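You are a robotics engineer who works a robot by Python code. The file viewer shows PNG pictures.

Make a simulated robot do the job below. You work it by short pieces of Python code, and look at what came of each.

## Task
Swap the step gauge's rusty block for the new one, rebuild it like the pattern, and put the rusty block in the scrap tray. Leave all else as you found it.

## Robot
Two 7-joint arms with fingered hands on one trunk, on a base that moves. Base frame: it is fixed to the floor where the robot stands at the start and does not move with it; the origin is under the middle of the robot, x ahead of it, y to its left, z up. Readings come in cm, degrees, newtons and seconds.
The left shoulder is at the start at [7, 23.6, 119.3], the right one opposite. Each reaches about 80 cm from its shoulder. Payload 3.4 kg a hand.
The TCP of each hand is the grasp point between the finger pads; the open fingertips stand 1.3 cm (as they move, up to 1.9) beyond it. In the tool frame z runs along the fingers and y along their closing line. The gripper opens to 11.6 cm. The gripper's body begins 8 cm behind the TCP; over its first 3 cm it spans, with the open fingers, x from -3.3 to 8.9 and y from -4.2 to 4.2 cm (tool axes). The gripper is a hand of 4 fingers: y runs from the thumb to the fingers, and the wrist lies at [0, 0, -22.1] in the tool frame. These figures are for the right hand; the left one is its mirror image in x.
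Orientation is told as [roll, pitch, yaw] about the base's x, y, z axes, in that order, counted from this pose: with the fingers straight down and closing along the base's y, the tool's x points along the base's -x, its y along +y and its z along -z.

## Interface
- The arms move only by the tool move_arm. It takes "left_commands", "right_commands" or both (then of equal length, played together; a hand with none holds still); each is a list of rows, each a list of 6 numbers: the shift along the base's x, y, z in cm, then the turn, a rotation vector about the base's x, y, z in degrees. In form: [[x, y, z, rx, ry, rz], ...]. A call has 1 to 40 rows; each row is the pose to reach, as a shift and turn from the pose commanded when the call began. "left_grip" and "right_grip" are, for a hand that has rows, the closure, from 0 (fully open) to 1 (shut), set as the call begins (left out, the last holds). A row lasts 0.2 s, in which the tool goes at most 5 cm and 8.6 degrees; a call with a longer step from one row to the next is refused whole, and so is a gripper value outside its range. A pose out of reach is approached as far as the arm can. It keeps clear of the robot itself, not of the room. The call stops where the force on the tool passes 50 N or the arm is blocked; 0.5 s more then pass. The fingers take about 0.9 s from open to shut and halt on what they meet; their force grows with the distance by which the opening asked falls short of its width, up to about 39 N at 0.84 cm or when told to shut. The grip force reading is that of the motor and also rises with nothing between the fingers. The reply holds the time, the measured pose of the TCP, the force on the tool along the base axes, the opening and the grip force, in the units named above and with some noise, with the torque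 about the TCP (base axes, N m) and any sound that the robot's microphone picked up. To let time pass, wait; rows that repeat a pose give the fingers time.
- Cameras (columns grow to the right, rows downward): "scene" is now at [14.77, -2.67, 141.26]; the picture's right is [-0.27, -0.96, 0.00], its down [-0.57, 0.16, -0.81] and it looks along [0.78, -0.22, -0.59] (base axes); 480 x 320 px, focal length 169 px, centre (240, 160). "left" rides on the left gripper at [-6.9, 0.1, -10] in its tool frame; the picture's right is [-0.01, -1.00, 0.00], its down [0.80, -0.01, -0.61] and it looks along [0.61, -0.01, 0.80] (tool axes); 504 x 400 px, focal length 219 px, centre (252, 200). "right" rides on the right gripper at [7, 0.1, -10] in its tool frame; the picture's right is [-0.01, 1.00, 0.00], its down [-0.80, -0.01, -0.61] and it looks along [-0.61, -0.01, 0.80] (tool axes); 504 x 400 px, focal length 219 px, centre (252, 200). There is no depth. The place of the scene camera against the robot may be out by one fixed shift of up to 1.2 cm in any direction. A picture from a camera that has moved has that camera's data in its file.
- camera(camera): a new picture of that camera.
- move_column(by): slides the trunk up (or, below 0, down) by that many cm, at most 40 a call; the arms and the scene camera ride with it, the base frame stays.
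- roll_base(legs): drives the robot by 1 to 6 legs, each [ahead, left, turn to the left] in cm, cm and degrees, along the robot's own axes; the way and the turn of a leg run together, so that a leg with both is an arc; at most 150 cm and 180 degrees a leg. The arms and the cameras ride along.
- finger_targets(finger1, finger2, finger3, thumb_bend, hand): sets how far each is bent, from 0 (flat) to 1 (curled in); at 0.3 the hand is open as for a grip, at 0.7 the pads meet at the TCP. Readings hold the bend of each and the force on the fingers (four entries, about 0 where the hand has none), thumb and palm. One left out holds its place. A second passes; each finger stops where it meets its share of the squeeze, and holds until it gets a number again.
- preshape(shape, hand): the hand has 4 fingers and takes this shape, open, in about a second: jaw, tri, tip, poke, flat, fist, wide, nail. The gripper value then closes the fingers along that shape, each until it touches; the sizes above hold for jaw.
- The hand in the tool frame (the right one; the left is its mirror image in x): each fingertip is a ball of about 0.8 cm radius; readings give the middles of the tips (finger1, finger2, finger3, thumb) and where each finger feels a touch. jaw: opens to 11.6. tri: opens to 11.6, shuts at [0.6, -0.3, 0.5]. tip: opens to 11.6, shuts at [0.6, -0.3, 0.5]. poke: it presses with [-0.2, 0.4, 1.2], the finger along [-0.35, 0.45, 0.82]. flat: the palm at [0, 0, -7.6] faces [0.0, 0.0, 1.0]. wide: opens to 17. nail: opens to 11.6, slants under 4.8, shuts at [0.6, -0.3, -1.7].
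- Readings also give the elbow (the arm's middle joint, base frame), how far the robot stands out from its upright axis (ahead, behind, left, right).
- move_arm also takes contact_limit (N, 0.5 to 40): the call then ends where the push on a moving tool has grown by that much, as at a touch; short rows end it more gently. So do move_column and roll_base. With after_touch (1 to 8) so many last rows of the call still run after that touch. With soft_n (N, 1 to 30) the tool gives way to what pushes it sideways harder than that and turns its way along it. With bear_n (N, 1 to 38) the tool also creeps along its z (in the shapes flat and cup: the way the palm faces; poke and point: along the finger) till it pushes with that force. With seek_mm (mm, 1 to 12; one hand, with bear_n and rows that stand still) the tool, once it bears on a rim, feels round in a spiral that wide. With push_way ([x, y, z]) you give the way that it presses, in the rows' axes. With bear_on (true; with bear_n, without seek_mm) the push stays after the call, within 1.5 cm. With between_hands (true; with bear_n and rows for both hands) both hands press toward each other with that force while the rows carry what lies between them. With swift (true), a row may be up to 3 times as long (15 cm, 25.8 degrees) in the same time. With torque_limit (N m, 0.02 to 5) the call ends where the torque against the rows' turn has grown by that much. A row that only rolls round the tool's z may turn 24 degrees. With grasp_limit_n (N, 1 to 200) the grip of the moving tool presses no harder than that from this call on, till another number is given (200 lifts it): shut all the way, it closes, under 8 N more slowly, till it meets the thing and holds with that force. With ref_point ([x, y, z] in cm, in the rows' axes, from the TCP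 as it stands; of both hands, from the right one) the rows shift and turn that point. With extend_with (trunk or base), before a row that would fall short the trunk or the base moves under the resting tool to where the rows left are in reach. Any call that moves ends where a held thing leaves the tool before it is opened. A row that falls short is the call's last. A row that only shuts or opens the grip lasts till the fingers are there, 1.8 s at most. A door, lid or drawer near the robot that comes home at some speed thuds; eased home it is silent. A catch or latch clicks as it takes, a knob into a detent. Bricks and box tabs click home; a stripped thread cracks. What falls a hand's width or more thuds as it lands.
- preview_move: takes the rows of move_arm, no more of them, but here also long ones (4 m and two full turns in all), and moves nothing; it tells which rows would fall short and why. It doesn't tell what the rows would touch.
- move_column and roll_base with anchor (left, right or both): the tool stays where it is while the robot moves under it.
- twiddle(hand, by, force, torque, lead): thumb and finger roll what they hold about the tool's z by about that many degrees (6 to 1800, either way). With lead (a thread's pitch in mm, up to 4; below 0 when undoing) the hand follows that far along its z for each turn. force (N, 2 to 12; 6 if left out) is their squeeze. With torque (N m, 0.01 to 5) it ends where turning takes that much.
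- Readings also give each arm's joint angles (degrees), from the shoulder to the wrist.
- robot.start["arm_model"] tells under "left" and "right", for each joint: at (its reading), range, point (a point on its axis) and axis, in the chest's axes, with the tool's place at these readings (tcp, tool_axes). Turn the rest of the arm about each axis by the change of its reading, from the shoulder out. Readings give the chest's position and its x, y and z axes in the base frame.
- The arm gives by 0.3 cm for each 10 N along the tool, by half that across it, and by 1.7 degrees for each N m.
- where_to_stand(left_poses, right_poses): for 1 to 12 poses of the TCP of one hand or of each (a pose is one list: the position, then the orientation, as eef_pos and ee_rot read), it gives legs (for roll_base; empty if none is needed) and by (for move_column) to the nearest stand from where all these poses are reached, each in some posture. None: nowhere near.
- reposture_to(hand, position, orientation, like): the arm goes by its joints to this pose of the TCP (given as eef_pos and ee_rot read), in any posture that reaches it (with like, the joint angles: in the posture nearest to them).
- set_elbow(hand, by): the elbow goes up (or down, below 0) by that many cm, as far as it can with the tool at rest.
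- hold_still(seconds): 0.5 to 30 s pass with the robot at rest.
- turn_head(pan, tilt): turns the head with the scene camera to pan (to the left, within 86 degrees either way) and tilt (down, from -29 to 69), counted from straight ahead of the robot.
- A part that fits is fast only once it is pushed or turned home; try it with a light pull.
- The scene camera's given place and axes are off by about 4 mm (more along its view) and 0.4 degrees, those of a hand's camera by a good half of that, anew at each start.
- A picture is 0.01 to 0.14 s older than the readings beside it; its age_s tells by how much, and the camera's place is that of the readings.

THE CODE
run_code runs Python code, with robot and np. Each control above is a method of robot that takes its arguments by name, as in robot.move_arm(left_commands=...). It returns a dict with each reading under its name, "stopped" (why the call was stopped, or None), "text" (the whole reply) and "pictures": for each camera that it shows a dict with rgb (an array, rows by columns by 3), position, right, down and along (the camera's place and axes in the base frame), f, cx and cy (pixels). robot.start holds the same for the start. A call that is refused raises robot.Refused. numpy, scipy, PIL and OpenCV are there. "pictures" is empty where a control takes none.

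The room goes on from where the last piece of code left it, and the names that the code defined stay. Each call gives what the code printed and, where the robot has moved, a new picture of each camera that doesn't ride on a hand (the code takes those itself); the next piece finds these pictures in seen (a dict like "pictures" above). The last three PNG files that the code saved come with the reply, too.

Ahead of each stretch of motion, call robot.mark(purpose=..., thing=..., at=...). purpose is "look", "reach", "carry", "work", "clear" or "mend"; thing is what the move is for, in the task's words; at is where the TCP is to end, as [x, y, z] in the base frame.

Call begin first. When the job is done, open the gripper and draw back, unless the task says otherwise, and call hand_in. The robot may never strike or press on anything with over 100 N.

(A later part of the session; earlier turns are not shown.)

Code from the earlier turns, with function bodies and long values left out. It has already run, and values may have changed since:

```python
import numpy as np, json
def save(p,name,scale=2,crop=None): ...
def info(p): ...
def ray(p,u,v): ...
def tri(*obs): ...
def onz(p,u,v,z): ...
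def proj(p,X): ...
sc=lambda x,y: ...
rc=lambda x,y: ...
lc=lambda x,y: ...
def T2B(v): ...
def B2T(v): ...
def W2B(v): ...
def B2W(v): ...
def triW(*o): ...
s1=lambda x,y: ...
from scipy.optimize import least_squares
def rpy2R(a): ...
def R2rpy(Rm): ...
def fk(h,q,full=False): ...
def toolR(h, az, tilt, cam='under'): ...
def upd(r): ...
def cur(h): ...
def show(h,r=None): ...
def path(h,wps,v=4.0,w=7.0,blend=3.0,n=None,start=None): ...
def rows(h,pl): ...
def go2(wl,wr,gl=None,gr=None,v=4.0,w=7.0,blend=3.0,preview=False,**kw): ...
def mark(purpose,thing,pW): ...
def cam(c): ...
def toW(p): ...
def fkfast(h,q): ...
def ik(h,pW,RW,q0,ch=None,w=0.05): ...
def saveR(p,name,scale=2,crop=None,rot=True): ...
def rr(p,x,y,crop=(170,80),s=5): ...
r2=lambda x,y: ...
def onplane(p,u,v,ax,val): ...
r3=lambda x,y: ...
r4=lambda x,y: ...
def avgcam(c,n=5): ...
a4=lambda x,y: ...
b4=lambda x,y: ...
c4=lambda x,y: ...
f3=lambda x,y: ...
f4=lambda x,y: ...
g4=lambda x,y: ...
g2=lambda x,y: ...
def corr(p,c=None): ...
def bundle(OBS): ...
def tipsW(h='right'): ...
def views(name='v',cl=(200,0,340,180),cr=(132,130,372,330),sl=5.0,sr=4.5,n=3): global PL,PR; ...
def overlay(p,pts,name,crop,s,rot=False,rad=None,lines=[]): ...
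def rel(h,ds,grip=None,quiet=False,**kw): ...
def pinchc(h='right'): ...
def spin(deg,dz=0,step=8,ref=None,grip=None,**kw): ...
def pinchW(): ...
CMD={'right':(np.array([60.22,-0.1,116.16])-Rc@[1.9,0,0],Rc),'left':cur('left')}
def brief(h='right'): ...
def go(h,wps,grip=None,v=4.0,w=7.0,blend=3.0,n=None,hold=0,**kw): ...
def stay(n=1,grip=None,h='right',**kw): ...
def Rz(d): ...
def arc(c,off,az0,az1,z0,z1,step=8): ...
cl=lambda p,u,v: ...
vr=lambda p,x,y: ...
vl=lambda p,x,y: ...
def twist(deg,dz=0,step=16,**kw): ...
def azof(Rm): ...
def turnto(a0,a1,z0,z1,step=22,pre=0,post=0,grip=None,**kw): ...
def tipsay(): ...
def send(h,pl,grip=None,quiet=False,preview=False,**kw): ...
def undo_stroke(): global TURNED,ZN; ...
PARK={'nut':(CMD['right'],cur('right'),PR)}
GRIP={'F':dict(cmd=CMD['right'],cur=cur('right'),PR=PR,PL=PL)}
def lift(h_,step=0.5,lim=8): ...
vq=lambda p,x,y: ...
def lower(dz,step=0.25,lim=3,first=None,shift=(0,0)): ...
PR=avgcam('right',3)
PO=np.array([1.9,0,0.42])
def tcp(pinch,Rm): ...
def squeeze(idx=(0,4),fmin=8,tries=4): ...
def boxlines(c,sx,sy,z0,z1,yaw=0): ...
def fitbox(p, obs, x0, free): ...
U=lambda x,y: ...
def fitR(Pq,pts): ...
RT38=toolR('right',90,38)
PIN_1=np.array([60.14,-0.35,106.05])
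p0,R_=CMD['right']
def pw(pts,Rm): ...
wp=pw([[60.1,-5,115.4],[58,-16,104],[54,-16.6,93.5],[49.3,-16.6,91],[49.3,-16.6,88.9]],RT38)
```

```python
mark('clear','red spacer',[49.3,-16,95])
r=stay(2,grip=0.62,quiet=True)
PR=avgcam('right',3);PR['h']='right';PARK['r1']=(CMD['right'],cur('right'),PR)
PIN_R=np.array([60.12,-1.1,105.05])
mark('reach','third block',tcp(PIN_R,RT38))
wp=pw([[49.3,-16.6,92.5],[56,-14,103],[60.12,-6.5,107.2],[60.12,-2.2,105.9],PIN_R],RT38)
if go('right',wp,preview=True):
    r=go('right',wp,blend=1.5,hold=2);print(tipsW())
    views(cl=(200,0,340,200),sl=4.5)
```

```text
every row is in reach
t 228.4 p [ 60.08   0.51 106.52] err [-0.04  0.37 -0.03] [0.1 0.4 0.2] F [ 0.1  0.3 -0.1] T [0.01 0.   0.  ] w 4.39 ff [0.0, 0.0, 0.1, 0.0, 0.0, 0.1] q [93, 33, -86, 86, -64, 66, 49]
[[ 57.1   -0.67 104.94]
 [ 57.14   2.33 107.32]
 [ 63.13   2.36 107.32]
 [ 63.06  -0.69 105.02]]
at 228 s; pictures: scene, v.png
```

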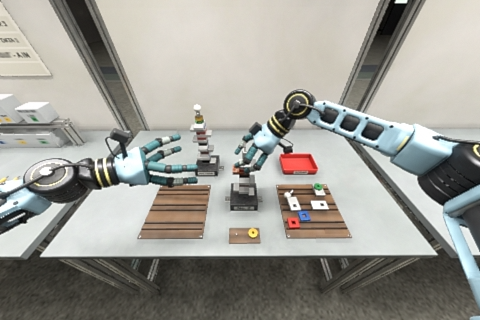

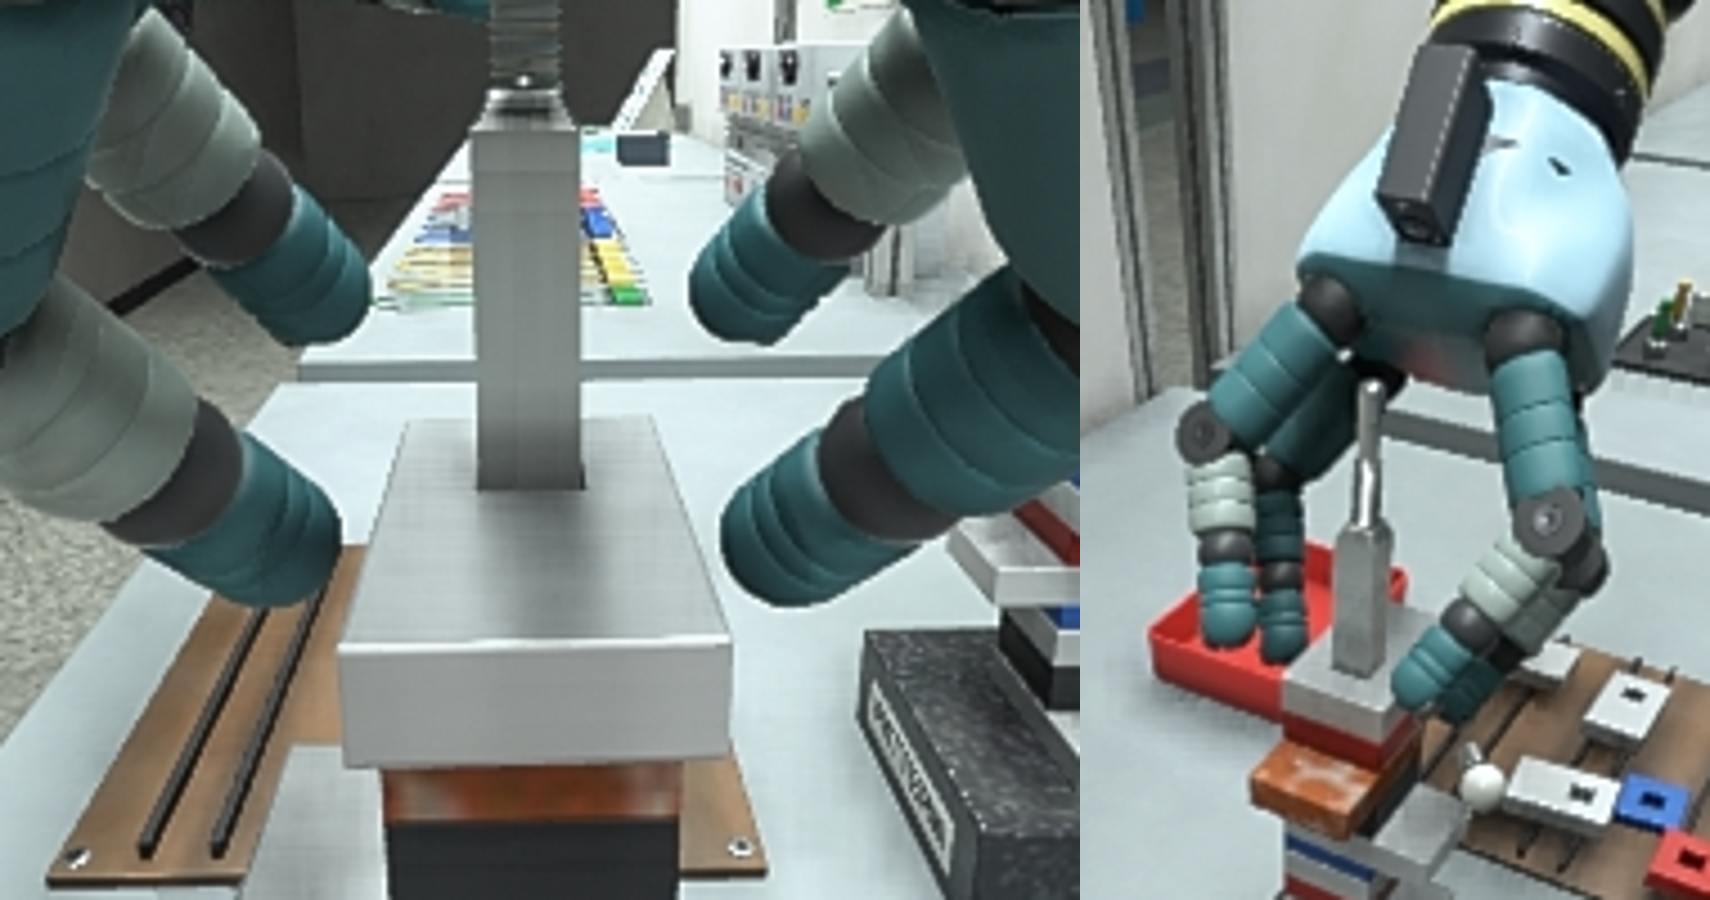

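```python
r=stay(6,grip=1,grasp_limit_n=28);ok=squeeze(fmin=18,tries=2);brief();tipsay();print(tipsW())
views('v0',cl=(200,0,340,200),sl=4.5);GRIP['R']=dict(cmd=CMD['right'],cur=cur('right'),PR=PR,PL=PL)
mark('carry','third block',tcp([49.3,-23.5,87.9],RT38))
p0,R_=CMD['right']
r=send('right',[(p0+[0,0,0.15*i],R_) for i in (1,2,3,4,5,5,5,5)]);tipsay()
views(cl=(200,0,340,200),sl=4.5)
```

```text
t 231.0 p [ 60.09   0.55 106.48] err [-0.03  0.41 -0.07] [0.2 0.5 0.3] F [-0.1  0.   0.2] T [-0.    0.01  0.01] w 2.1 ff [27.2, 0.0, 0.0, 0.0, 27.2, 0.0] q [93, 33, -86, 86, -64, 66, 49]
t 231.0 p [ 60.09   0.55 106.48] err [-0.03  0.41 -0.07] [0.2 0.5 0.3] F [-0.1  0.   0.2] T [-0.    0.01  0.01] w 2.1 ff [27.2, 0.0, 0.0, 0.0, 27.2, 0.0] q [93, 33, -86, 86, -64, 66, 49]
   tips [[1.92, 2.14, 0.45], [-1.94, 0.48, 0.33], [-1.92, -0.48, 0.33], [1.87, -2.24, 0.31]] touch [[1.91, 1.72, 0.37], None, None, [1.89, -1.71, 0.31]]
[[ 57.94  -0.69 104.96]
 [ 59.61   2.27 107.42]
 [ 60.57   2.26 107.4 ]
 [ 62.32  -0.72 105.06]]
t 232.8 p [ 60.14   0.53 107.28] err [ 0.02  0.39 -0.02] [0.2 0.5 0.3] F [-1.2  1.9 -3. ] T [ 0.06  0.03 -0.01] w 2.08 ff [27.6, 0.0, 0.1, 0.1, 26.1, 0.0] q [94, 33, -86, 86, -63, 66, 50]
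   tips [[1.92, 2.14, 0.45], [-1.94, 0.48, 0.33], [-1.92, -0.48, 0.33], [1.81, -2.08, 0.35]] touch [[1.78, 1.7, 0.34], None, None, [1.85, -1.71, 0.3]]
at 233 s; pictures: scene, v0.png, v.png
```

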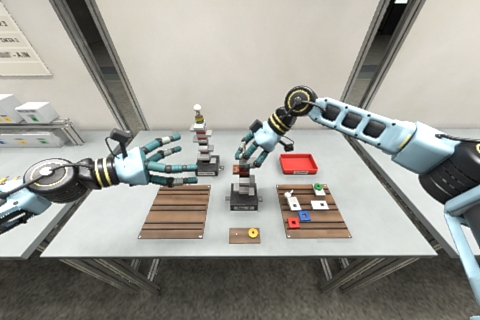

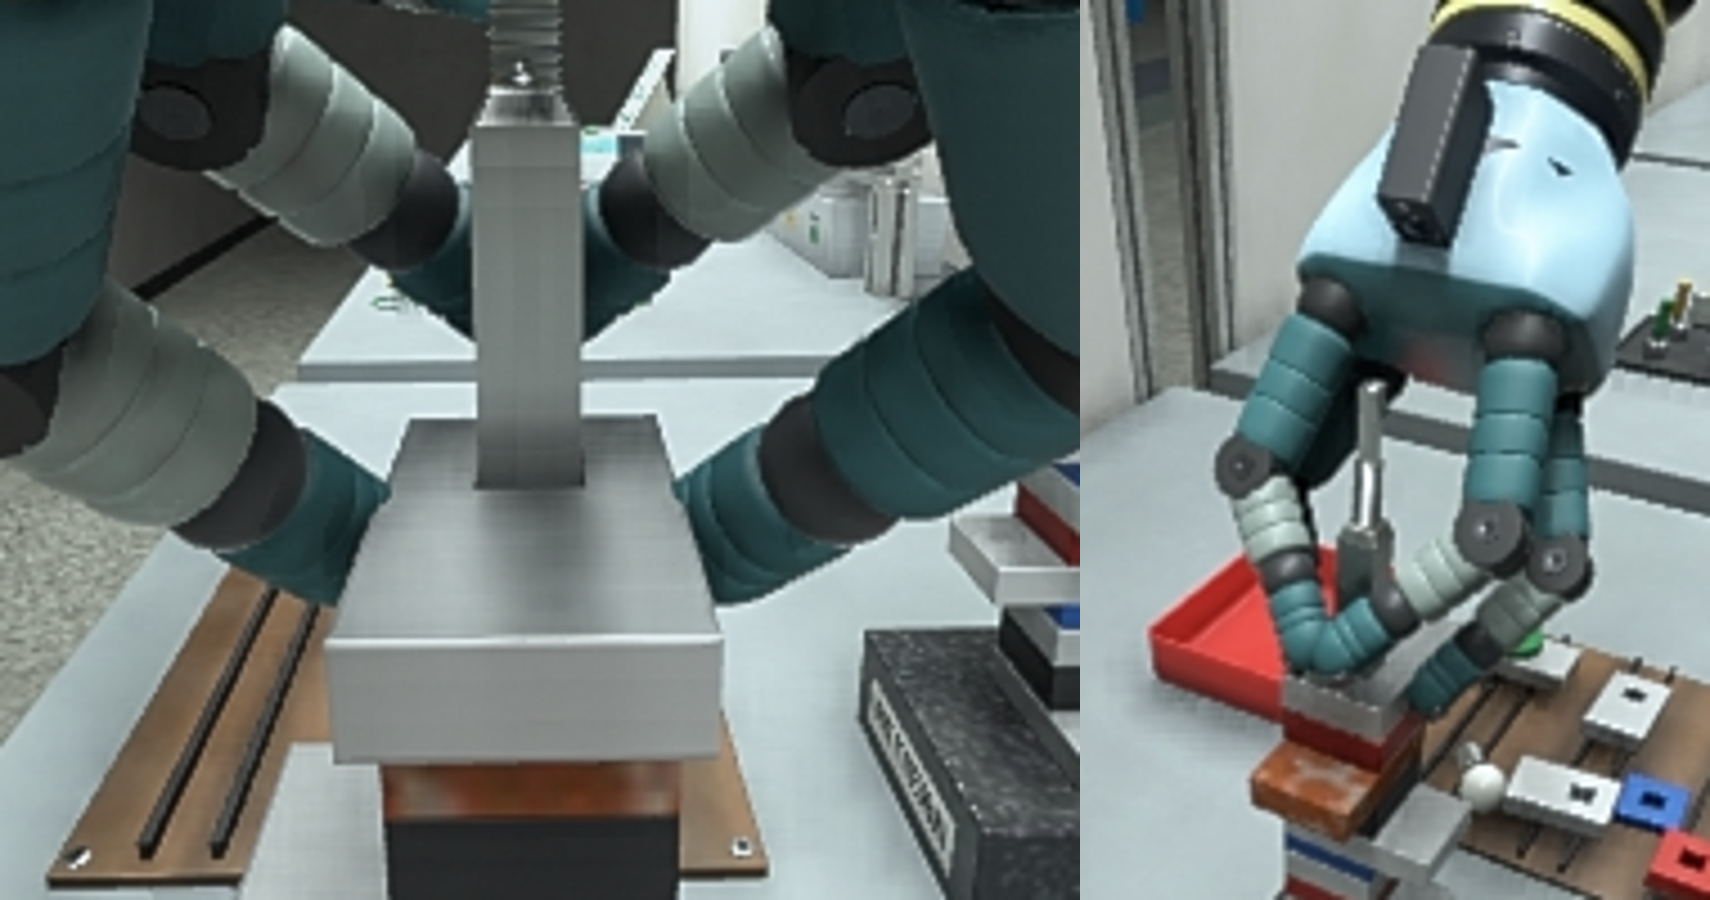

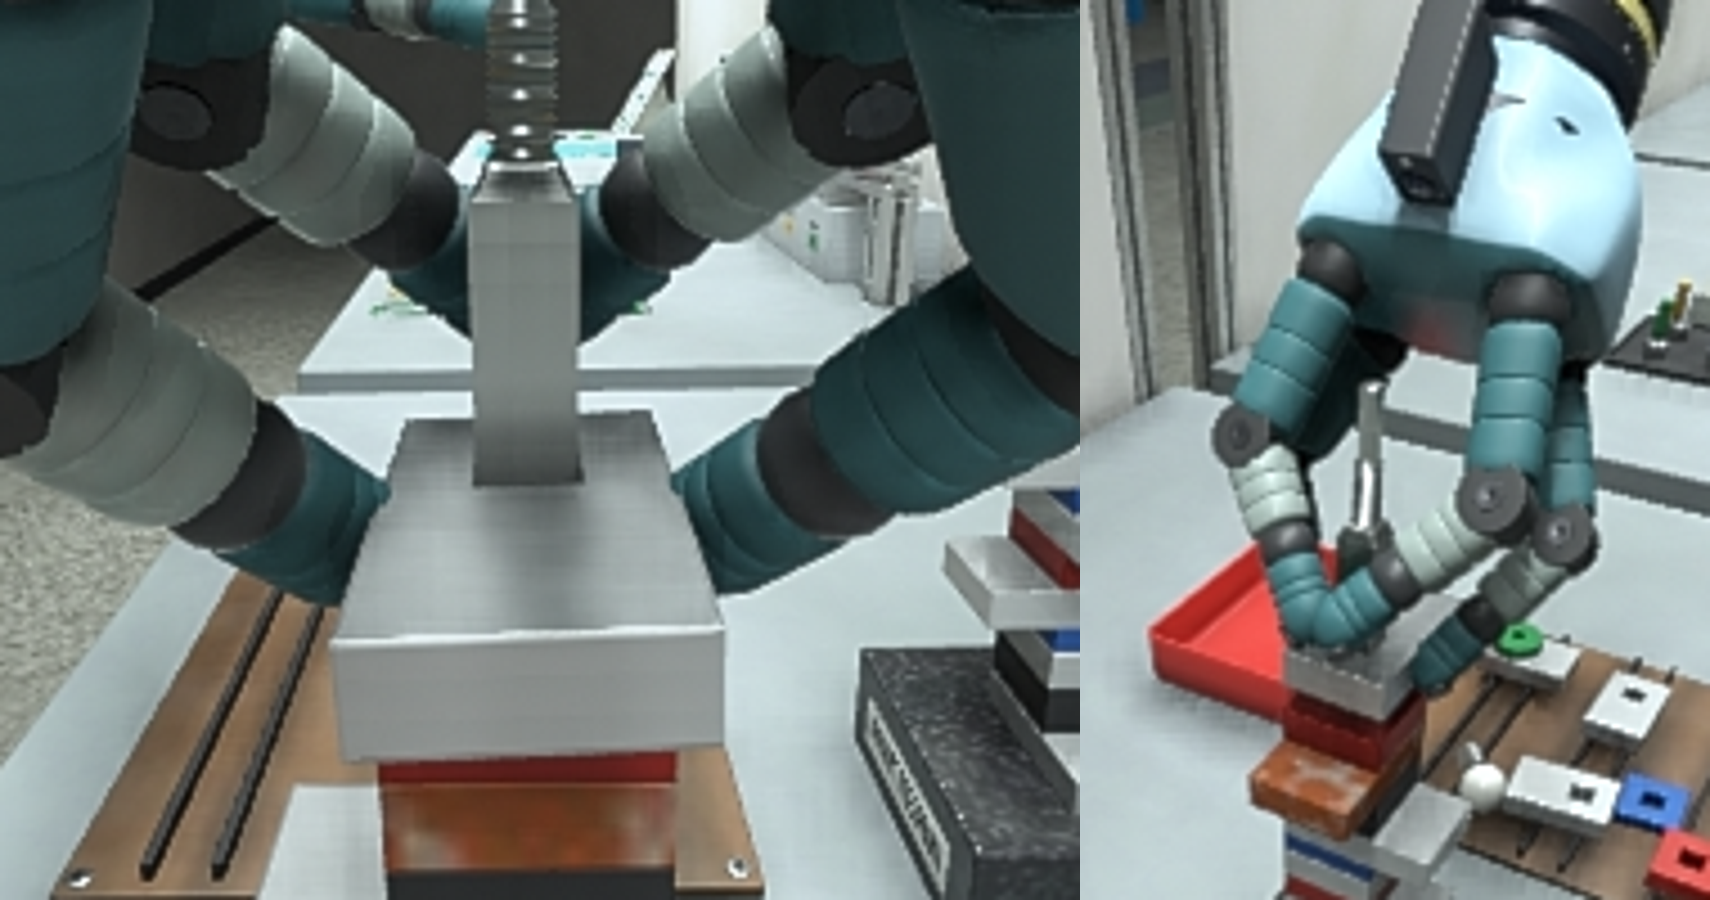

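```python
def liftstep(dz,sh=(0,0),n=4):
    p0,R_=CMD['right']
    return send('right',[(p0+np.array([sh[0],sh[1],0])*min(1,i/1)+[0,0,dz*i/n],R_) for i in range(1,n+1)]+[(p0+[sh[0],sh[1],dz],R_)]*2)
r=liftstep(1.2,(-0.06,0.10));tipsay()
views(cl=(200,0,340,200),sl=4.5)
```

```text
t 234.6 p [ 60.15   0.57 108.49] err [ 0.09  0.33 -0.01] [0.2 0.5 0.3] F [-1.5  0.5 -1.9] T [ 0.02 -0.   -0.01] w 2.08 ff [27.1, 0.1, 0.0, 0.1, 25.8, 0.1] q [95, 33, -85, 85, -63, 68, 50]
   tips [[1.92, 2.14, 0.45], [-1.94, 0.48, 0.33], [-1.92, -0.48, 0.33], [1.89, -2.21, 0.32]] touch [[1.93, 1.61, 0.38], None, None, [1.88, -1.75, 0.32]]
at 235 s; pictures: scene, v.png
```

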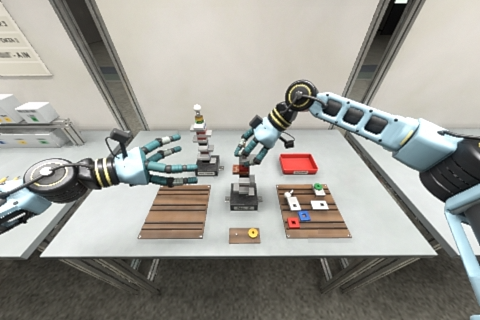

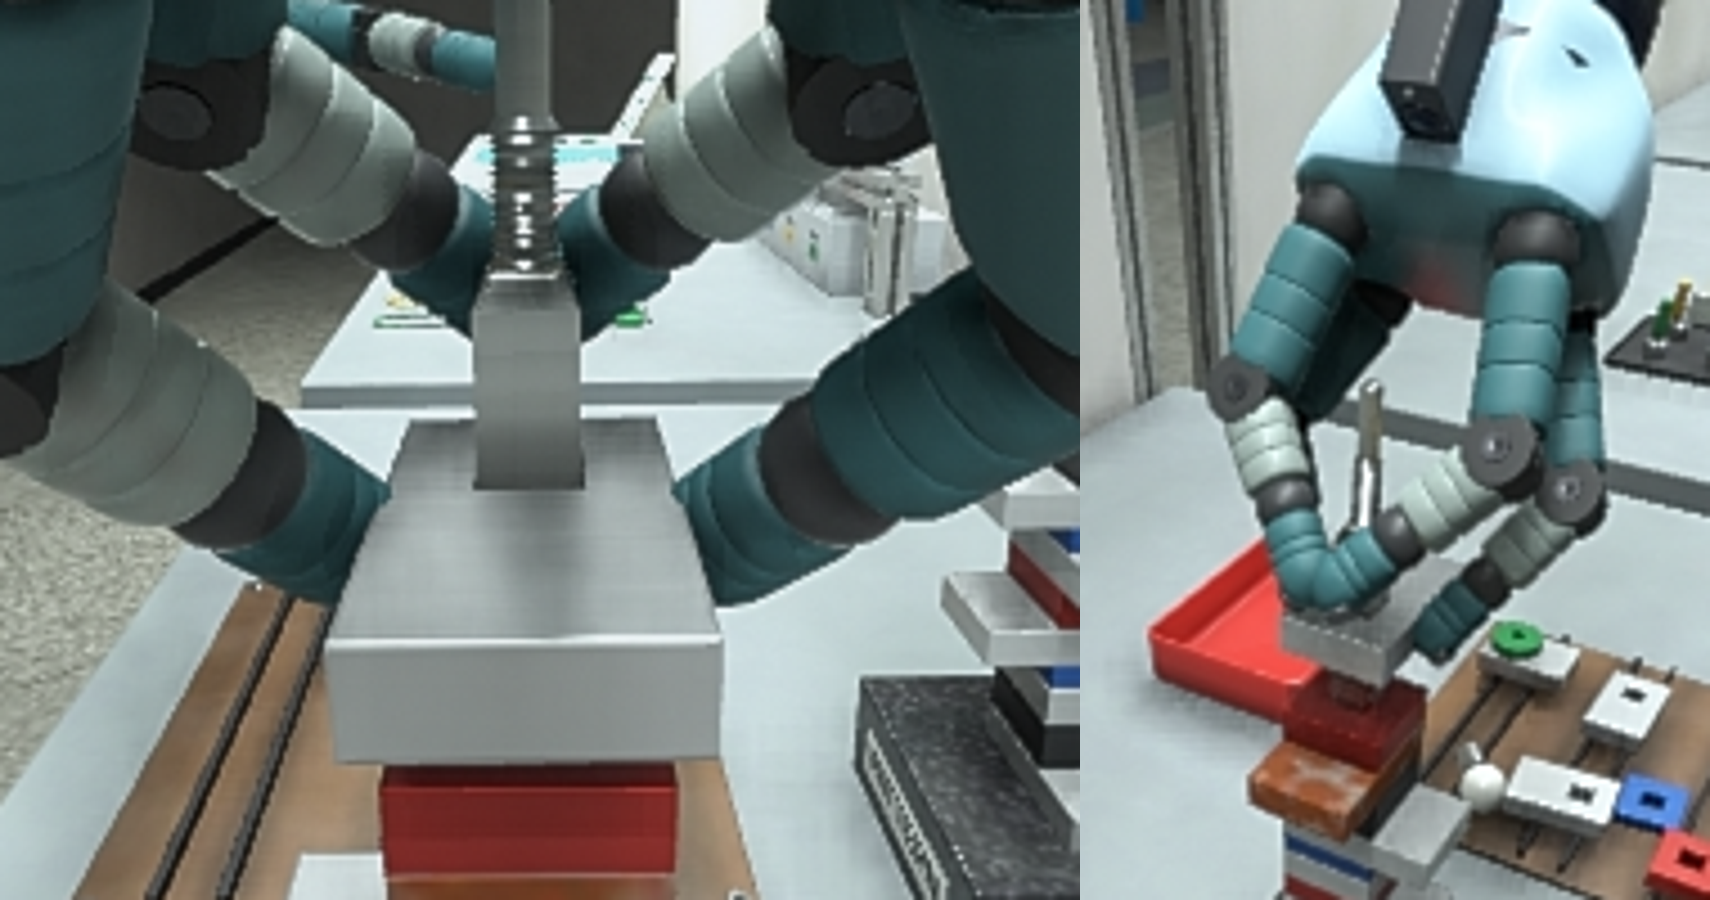

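```python
r=liftstep(4.2,(-0.06,0.03),n=12);tipsay()
views(cl=(200,0,340,200),sl=4.5)
```

```text
t 237.8 p [ 60.02   0.49 112.72] err [0.02 0.22 0.02] [0.2 0.4 0.2] F [-0.4 -0.  -1.8] T [0.02 0.02 0.  ] w 2.09 ff [26.7, 0.1, 0.1, 0.1, 26.7, 0.1] q [100, 32, -84, 83, -60, 71, 51]
   tips [[1.91, 2.1, 0.44], [-1.94, 0.48, 0.33], [-1.92, -0.48, 0.33], [1.89, -2.21, 0.32]] touch [[1.91, 1.67, 0.41], None, None, [1.85, -1.66, 0.36]]
at 238 s; pictures: scene, v.png
```

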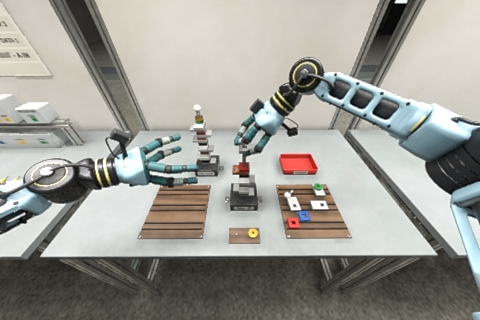

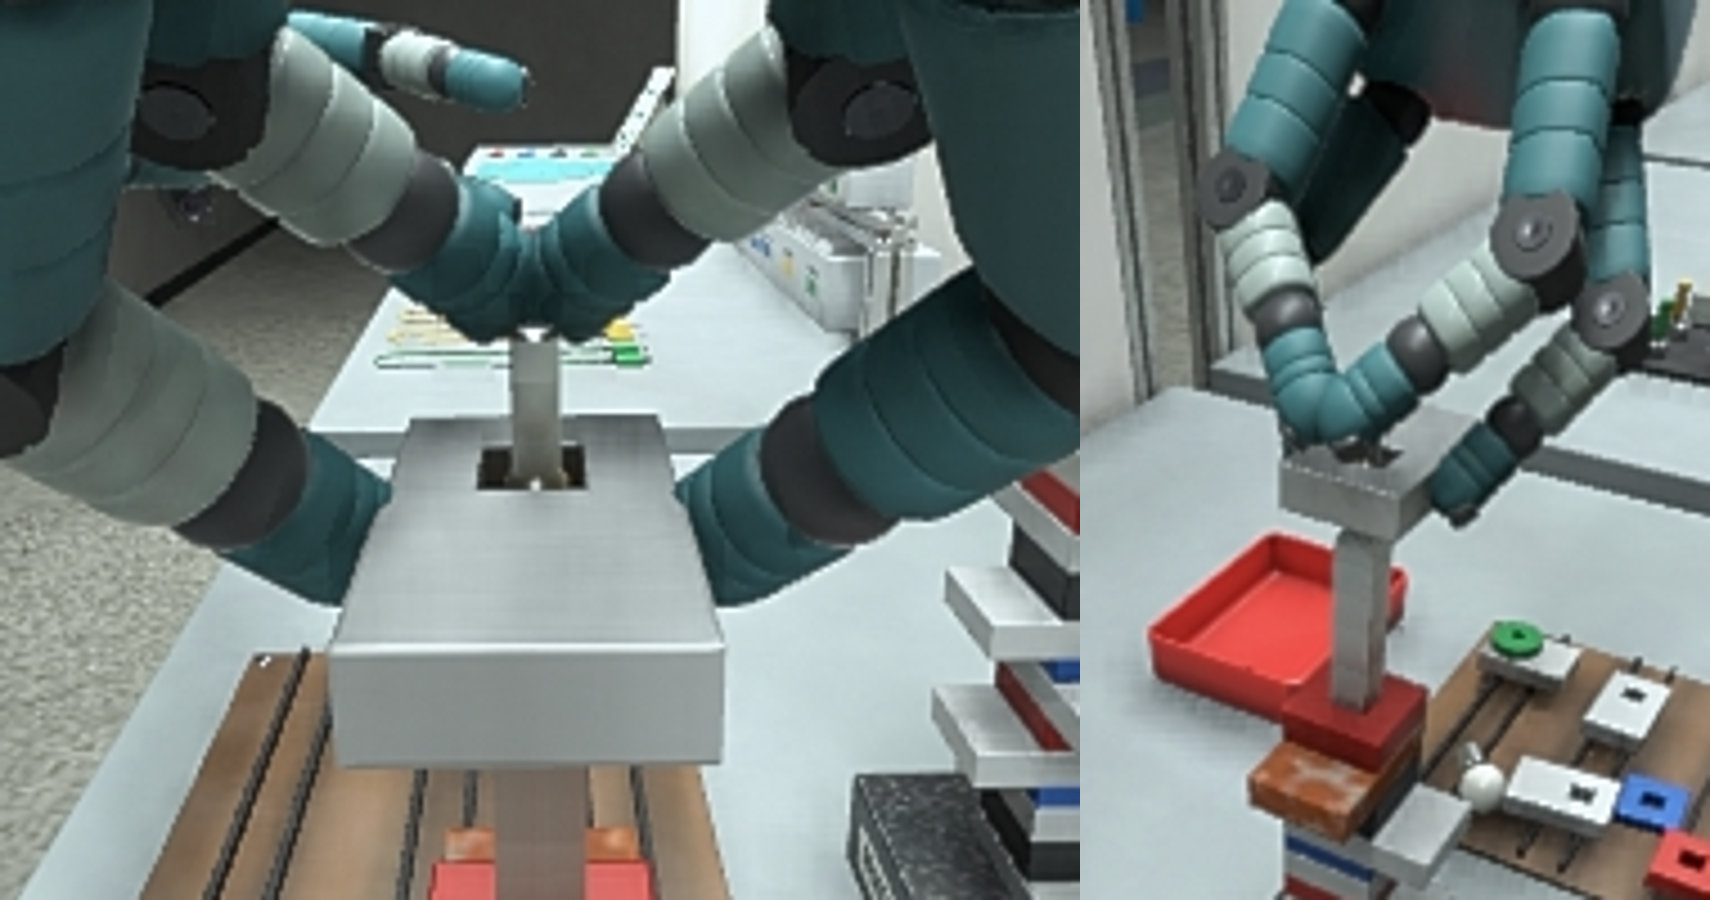

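```python
r=liftstep(4.0,n=8);tipsay()
views('v0',cl=(200,0,340,200),sl=4.5);GRIP['R']['up']=dict(cmd=CMD['right'],cur=cur('right'),PR=PR,PL=PL)
wp=pw([[60.0,-5.5,115.4],[58.5,-18,104],[55,-24,93.5],[49.1,-24.3,91],[49.1,-24.3,88.9]],RT38)
if not r['stopped'] and go('right',wp,preview=True,v=2.2):
    r=go('right',wp,v=2.2,blend=2.5);tipsay()
    views(cl=(260,110,390,230),sl=6,cr=(132,130,372,330),sr=4.5)
```

```text
t 239.9 p [ 60.21   0.63 116.78] err [0.21 0.36 0.08] [0.2 0.5 0.3] F [-0.2 -0.1 -1.3] T [ 0.01 -0.03  0.02] w 2.09 ff [26.8, 0.1, 0.1, 0.0, 26.8, 0.0] q [103, 30, -82, 79, -58, 76, 52]
   tips [[1.91, 2.1, 0.44], [-1.94, 0.48, 0.33], [-1.92, -0.48, 0.33], [1.89, -2.21, 0.32]] touch [[1.88, 1.72, 0.36], None, None, [1.89, -1.75, 0.39]]
every row is in reach
t 245.7 p [ 49.04 -22.86  90.51] err [-0.06  0.2   0.11] [0.2 0.4 0.2] F [-0.5 -0.5 -0.6] T [ 0.02 -0.02 -0.03] w 2.02 ff [26.2, 0.1, 0.0, 0.1, 26.0, 0.0] q [70, 79, -90, 109, -62, 58, 16]
   tips [[1.88, 1.95, 0.36], [-1.94, 0.48, 0.33], [-1.92, -0.48, 0.33], [1.79, -2.28, 0.41]] touch [[1.9, 1.66, 0.51], None, None, [1.84, -1.78, 0.44]]
at 246 s; pictures: scene, v0.png, v.png
```

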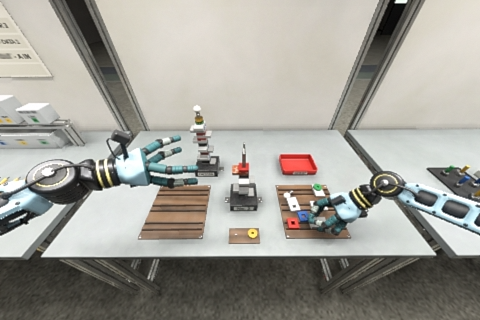

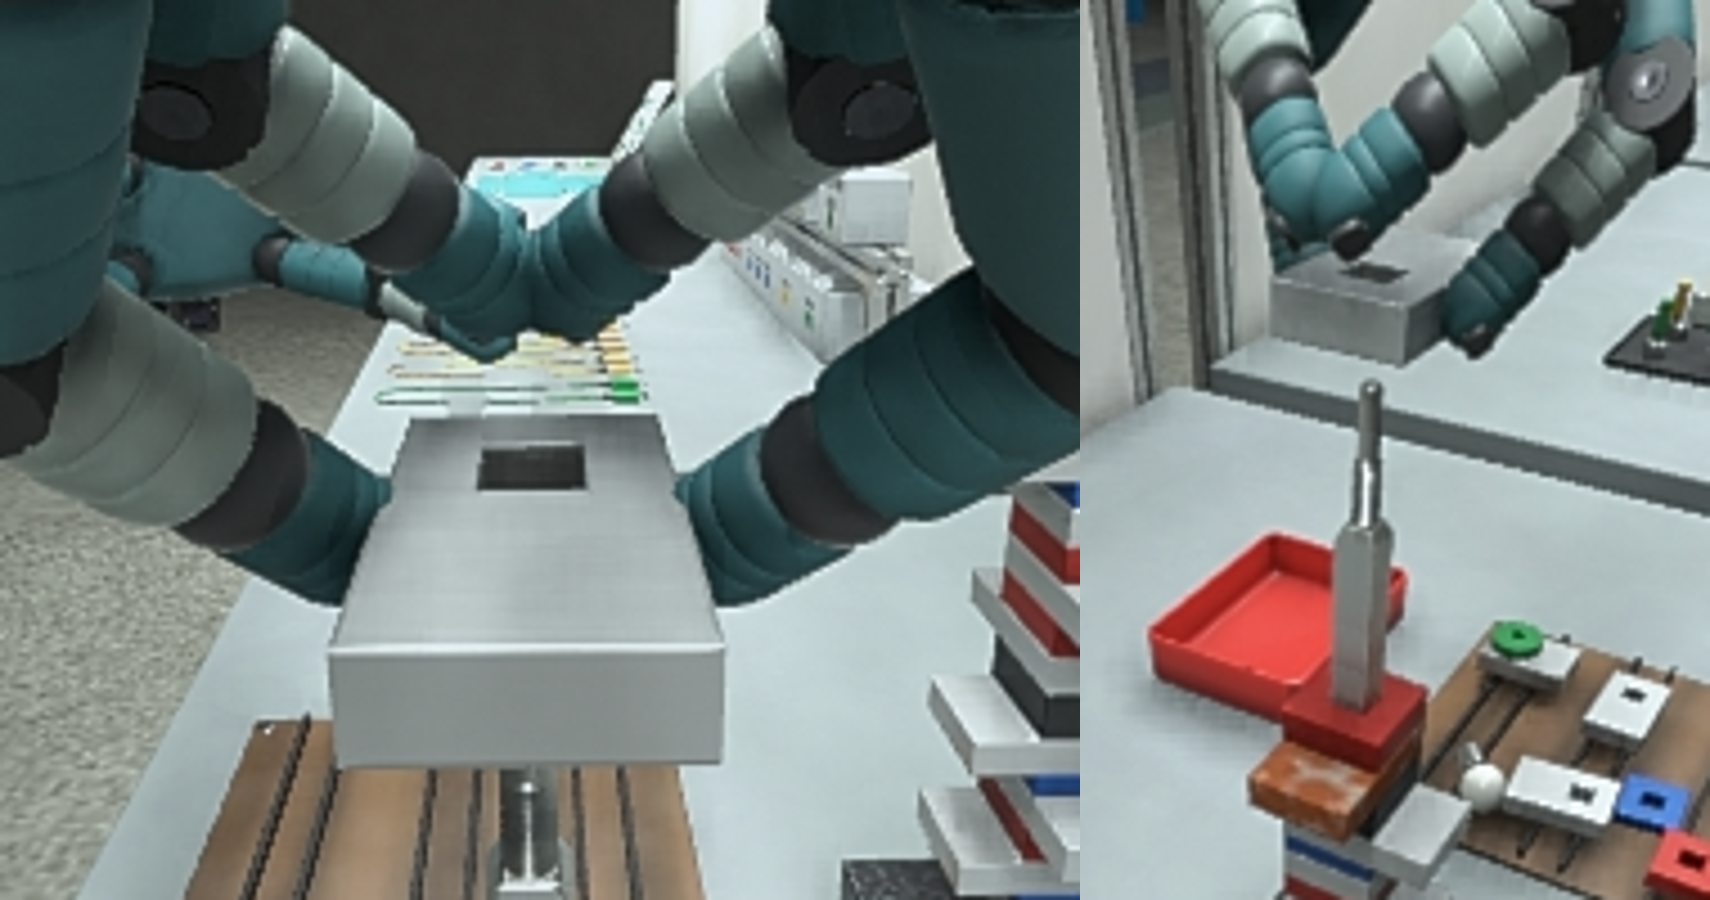

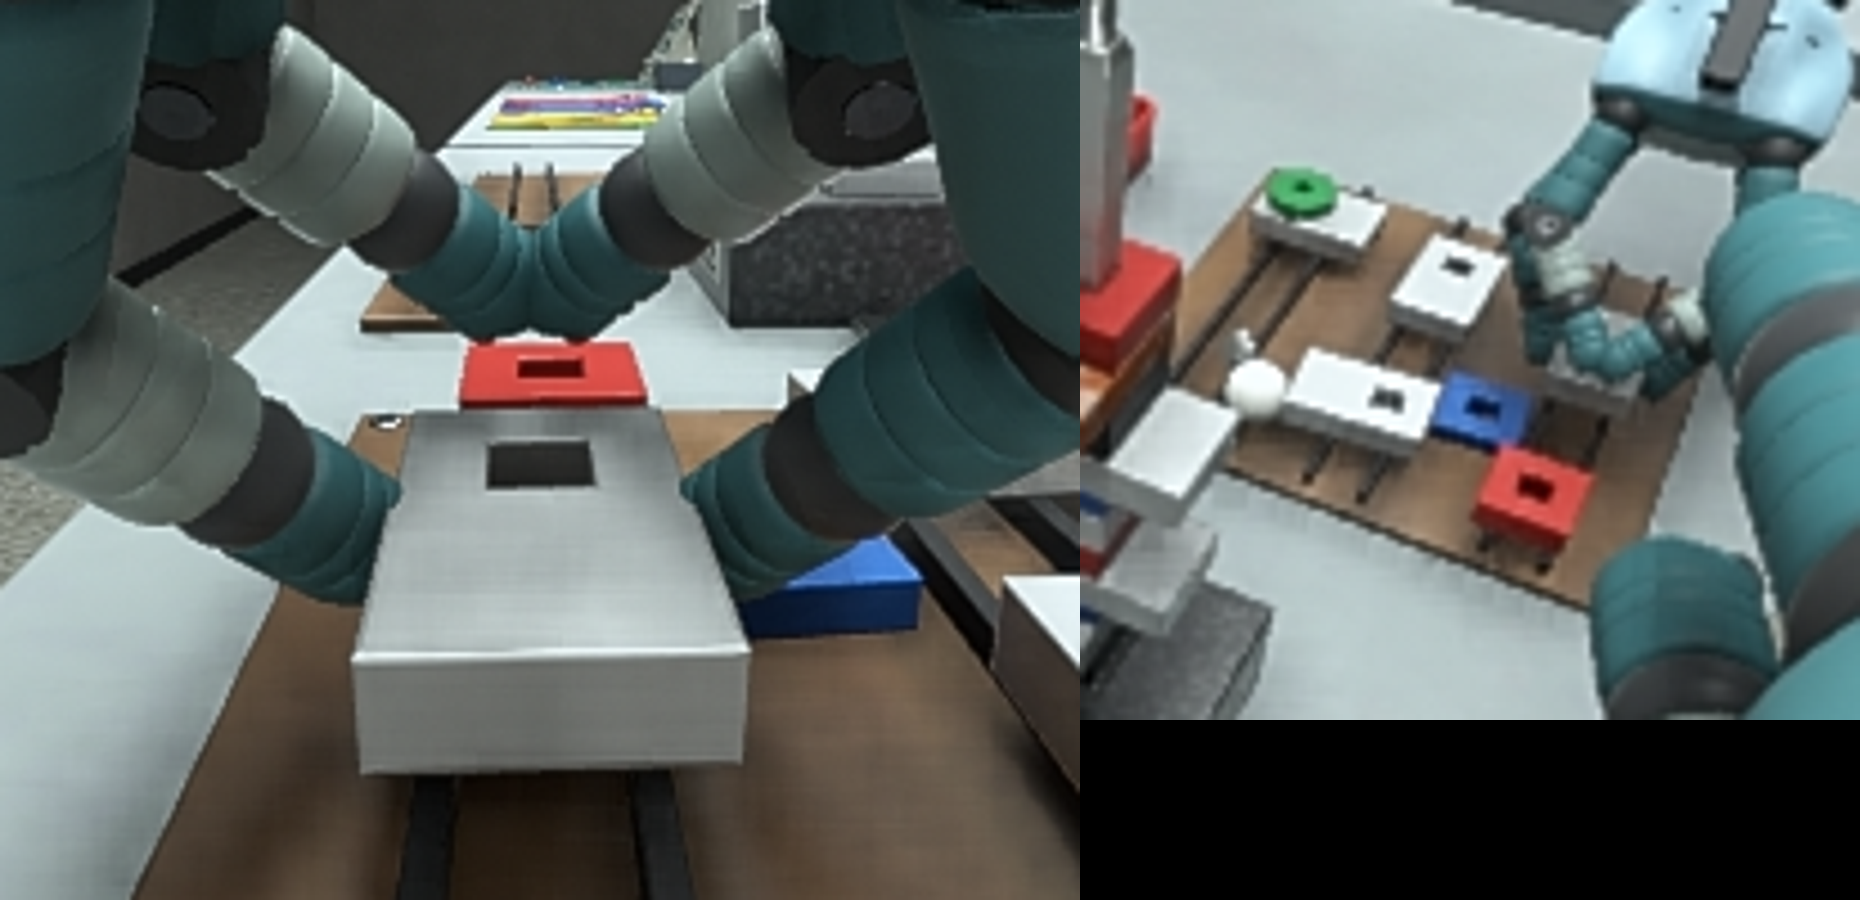

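```python
r=lower(1.7,lim=2.2,first=0.5);tipsay()
mark('clear','third block',[49.1,-23,95])
r=stay(2,grip=0.62,quiet=True)
PR=avgcam('right',3);PR['h']='right';PARK['R']=(CMD['right'],cur('right'),PR);saveR(PR,'pk.png',4.5,(132,130,372,330))
RT41=toolR('right',90,41)
PIN_2=np.array([60.08,-0.42,103.9])
mark('reach','second red spacer',tcp(PIN_2,RT41))
wp=pw([[49.1,-24.3,92.5]],RT38)+pw([[56,-17,102],[60.08,-6.5,105.8],[60.08,-2.0,104.6],PIN_2],RT41)
if go('right',wp,preview=True):
    r=go('right',wp[:-1],blend=1.5,hold=1);print(tipsW())
    views(cl=(200,0,340,200),sl=4.5)
```

```text
t 247.3 p [ 49.09 -22.69  89.4 ] err [-0.01  0.37 -0.  ] [0.2 0.4 0.2] F [-0.1  0.3 -1.2] T [0.01 0.03 0.01] w 2.06 ff [27.2, 0.0, 0.0, 0.1, 27.3, 0.0] q [69, 78, -90, 108, -62, 57, 15]
  >> stopped in row 5 (right hand): the force on the tool changed by as much as was asked; the commanded pose now lies on the row's line, as far along as the tool got []
   tips [[1.88, 1.95, 0.36], [-1.94, 0.48, 0.33], [-1.92, -0.48, 0.33], [1.79, -2.28, 0.41]] touch [[1.86, 1.61, 0.34], None, None, [1.8, -1.82, 0.43]]
every row is in reach
t 252.3 p [ 60.11  -0.68 106.14] err [ 0.03  0.16 -0.02] [-0.   0.2  0.2] F [-0.7  0.5  0.7] T [ 0.02 -0.02  0.02] w 4.45 ff [0.1, 0.1, 0.1, 0.1, 0.0, 0.0] q [89, 37, -83, 89, -64, 65, 47]
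[[ 57.11  -1.81 104.58]
 [ 57.2    1.11 106.99]
 [ 63.12   1.09 106.97]
 [ 63.17  -1.85 104.67]]
at 252 s; pictures: scene, pk.png, v.png
```

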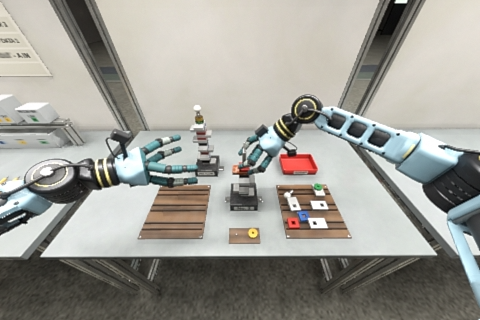

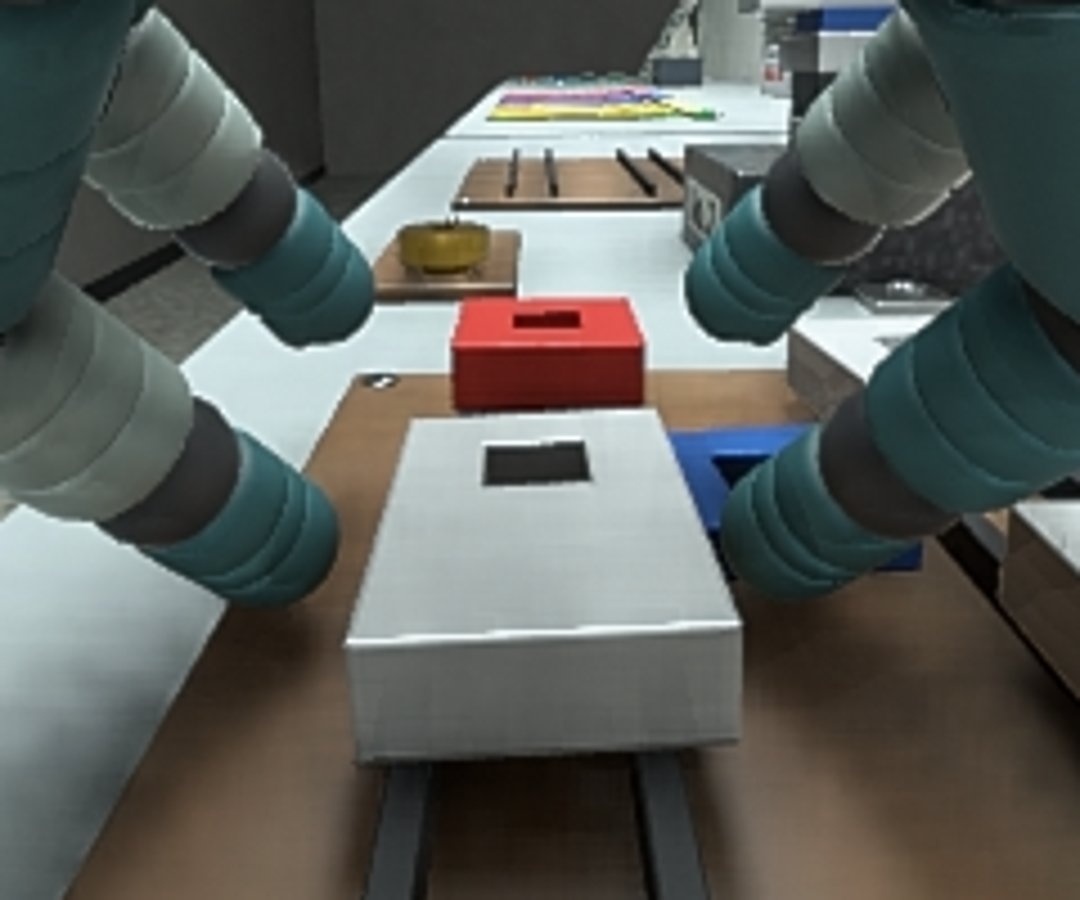

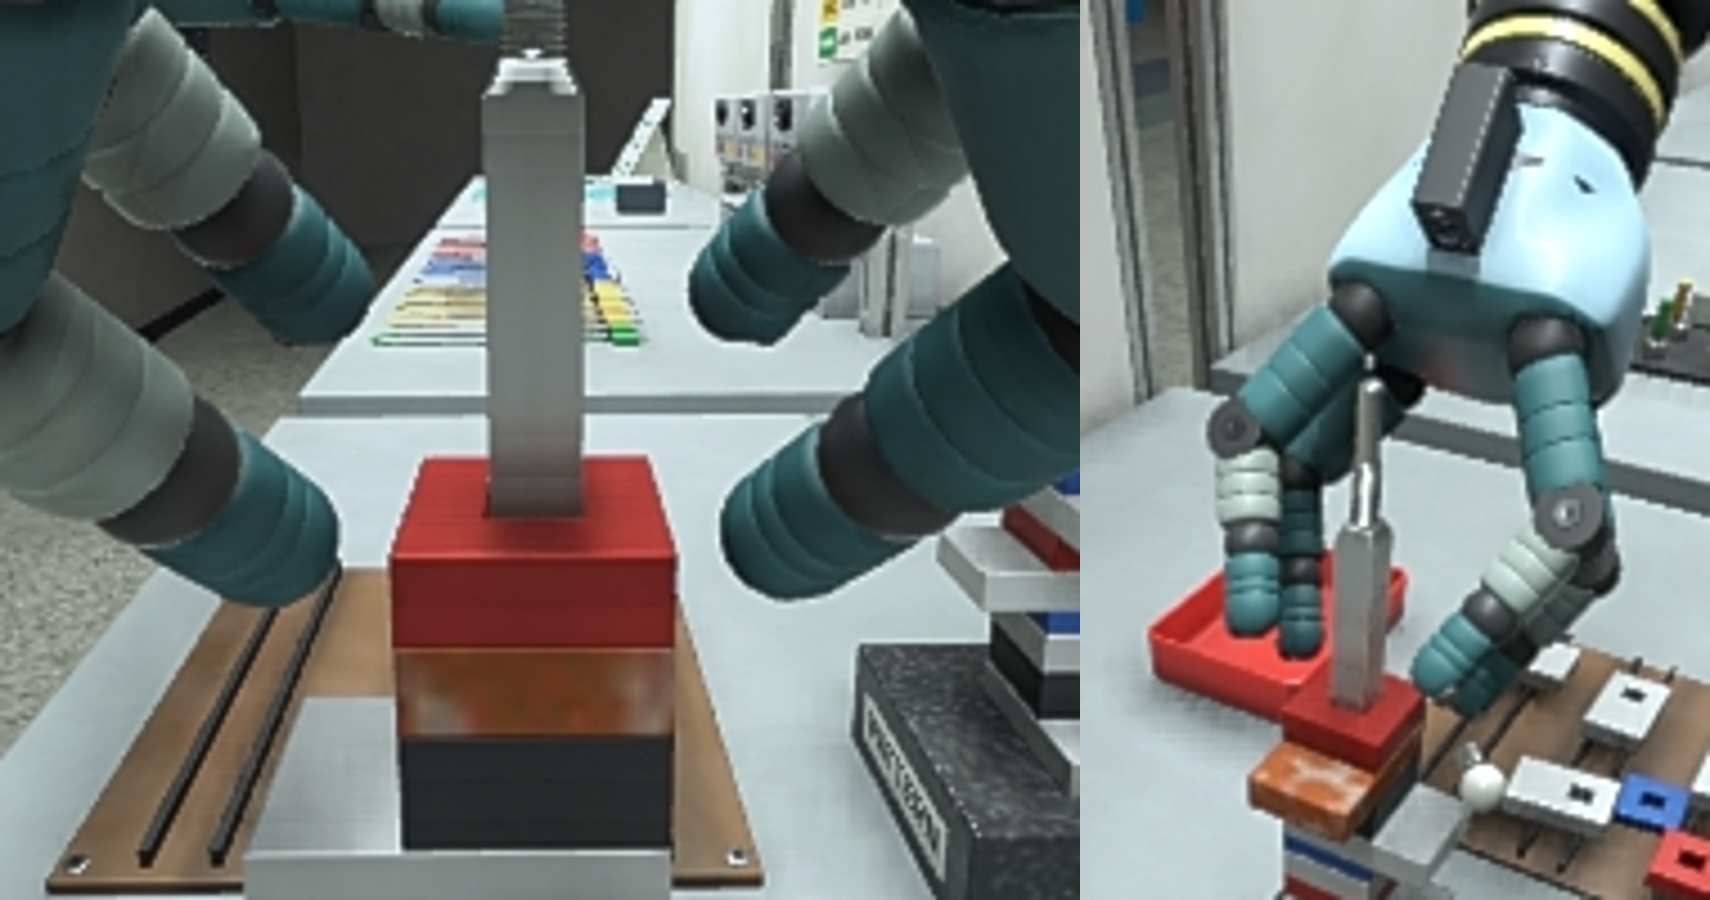

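```python
def fitpart(p,pts,x0,dims,conv=None,fixz=None):
    """pts: {(sx,sy,top):(px,py)}; dims=(x-,x+,y-,y+,h) about the hole; x0=[x,y,ztop,yaw]"""
    conv=conv or U;q=corr(p)
    def f(x):
        out=[]
        for (sx,sy,top),uv in pts.items():
            X=np.array([x[0],x[1],x[2]-(0 if top else dims[4])])+Rz(x[3])@[dims[0] if sx<0 else dims[1],dims[2] if sy<0 else dims[3],0]
            out+=list(proj(q,X)-conv(*uv))
        if fixz is not None: out.append((x[2]-fixz)*100)
        return out
    s=least_squares(f,x0);print('  fit',np.round(s.x,2),'res',np.round(s.fun,1));return s.x
SQ=(-1.69,1.69,-1.69,1.69,1.2)
x=fitpart(PR,{(-1,-1,1):(390,557),(1,-1,1):(677,556),(-1,-1,0):(394,649),(1,-1,0):(675,647),(-1,1,1):(423,458),(1,1,1):(647,456)},[60.2,0,104.4,0],SQ)
p,Rm=cur('right');d=np.array([x[0],x[1]-0.05,x[2]-0.6])-(p+Rm@PO);print(d)
p0,R_=CMD['right'];t=p0+d
r=send('right',[(p0+d*i/5,R_) for i in range(1,6)],contact_limit=3);print(tipsW())
views(cl=(200,0,340,200),sl=4.5)
```

```text
fit [ 6.0320e+01 -7.0000e-02  1.0451e+02 -4.6000e-01] res [-0.   0.1 -0.   0.3  0.  -0.1  0.  -0.2 -0.1 -0.   0.1 -0.1]
[ 0.20478137  1.72341657 -0.66417166]
t 253.8 p [ 60.28   1.22 105.49] err [-0.    0.34 -0.01] [-0.1  0.1  0.2] F [-1.   0.5 -0.1] T [-0.01 -0.03  0.02] w 4.45 ff [0.0, 0.0, 0.0, 0.0, 0.1, 0.0] q [89, 33, -84, 87, -65, 64, 48]
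[[5.7280e+01 1.0000e-01 1.0393e+02]
 [5.7370e+01 3.0200e+00 1.0633e+02]
 [6.3290e+01 3.0000e+00 1.0632e+02]
 [6.3340e+01 5.0000e-02 1.0403e+02]]
at 254 s; pictures: scene, v.png
```

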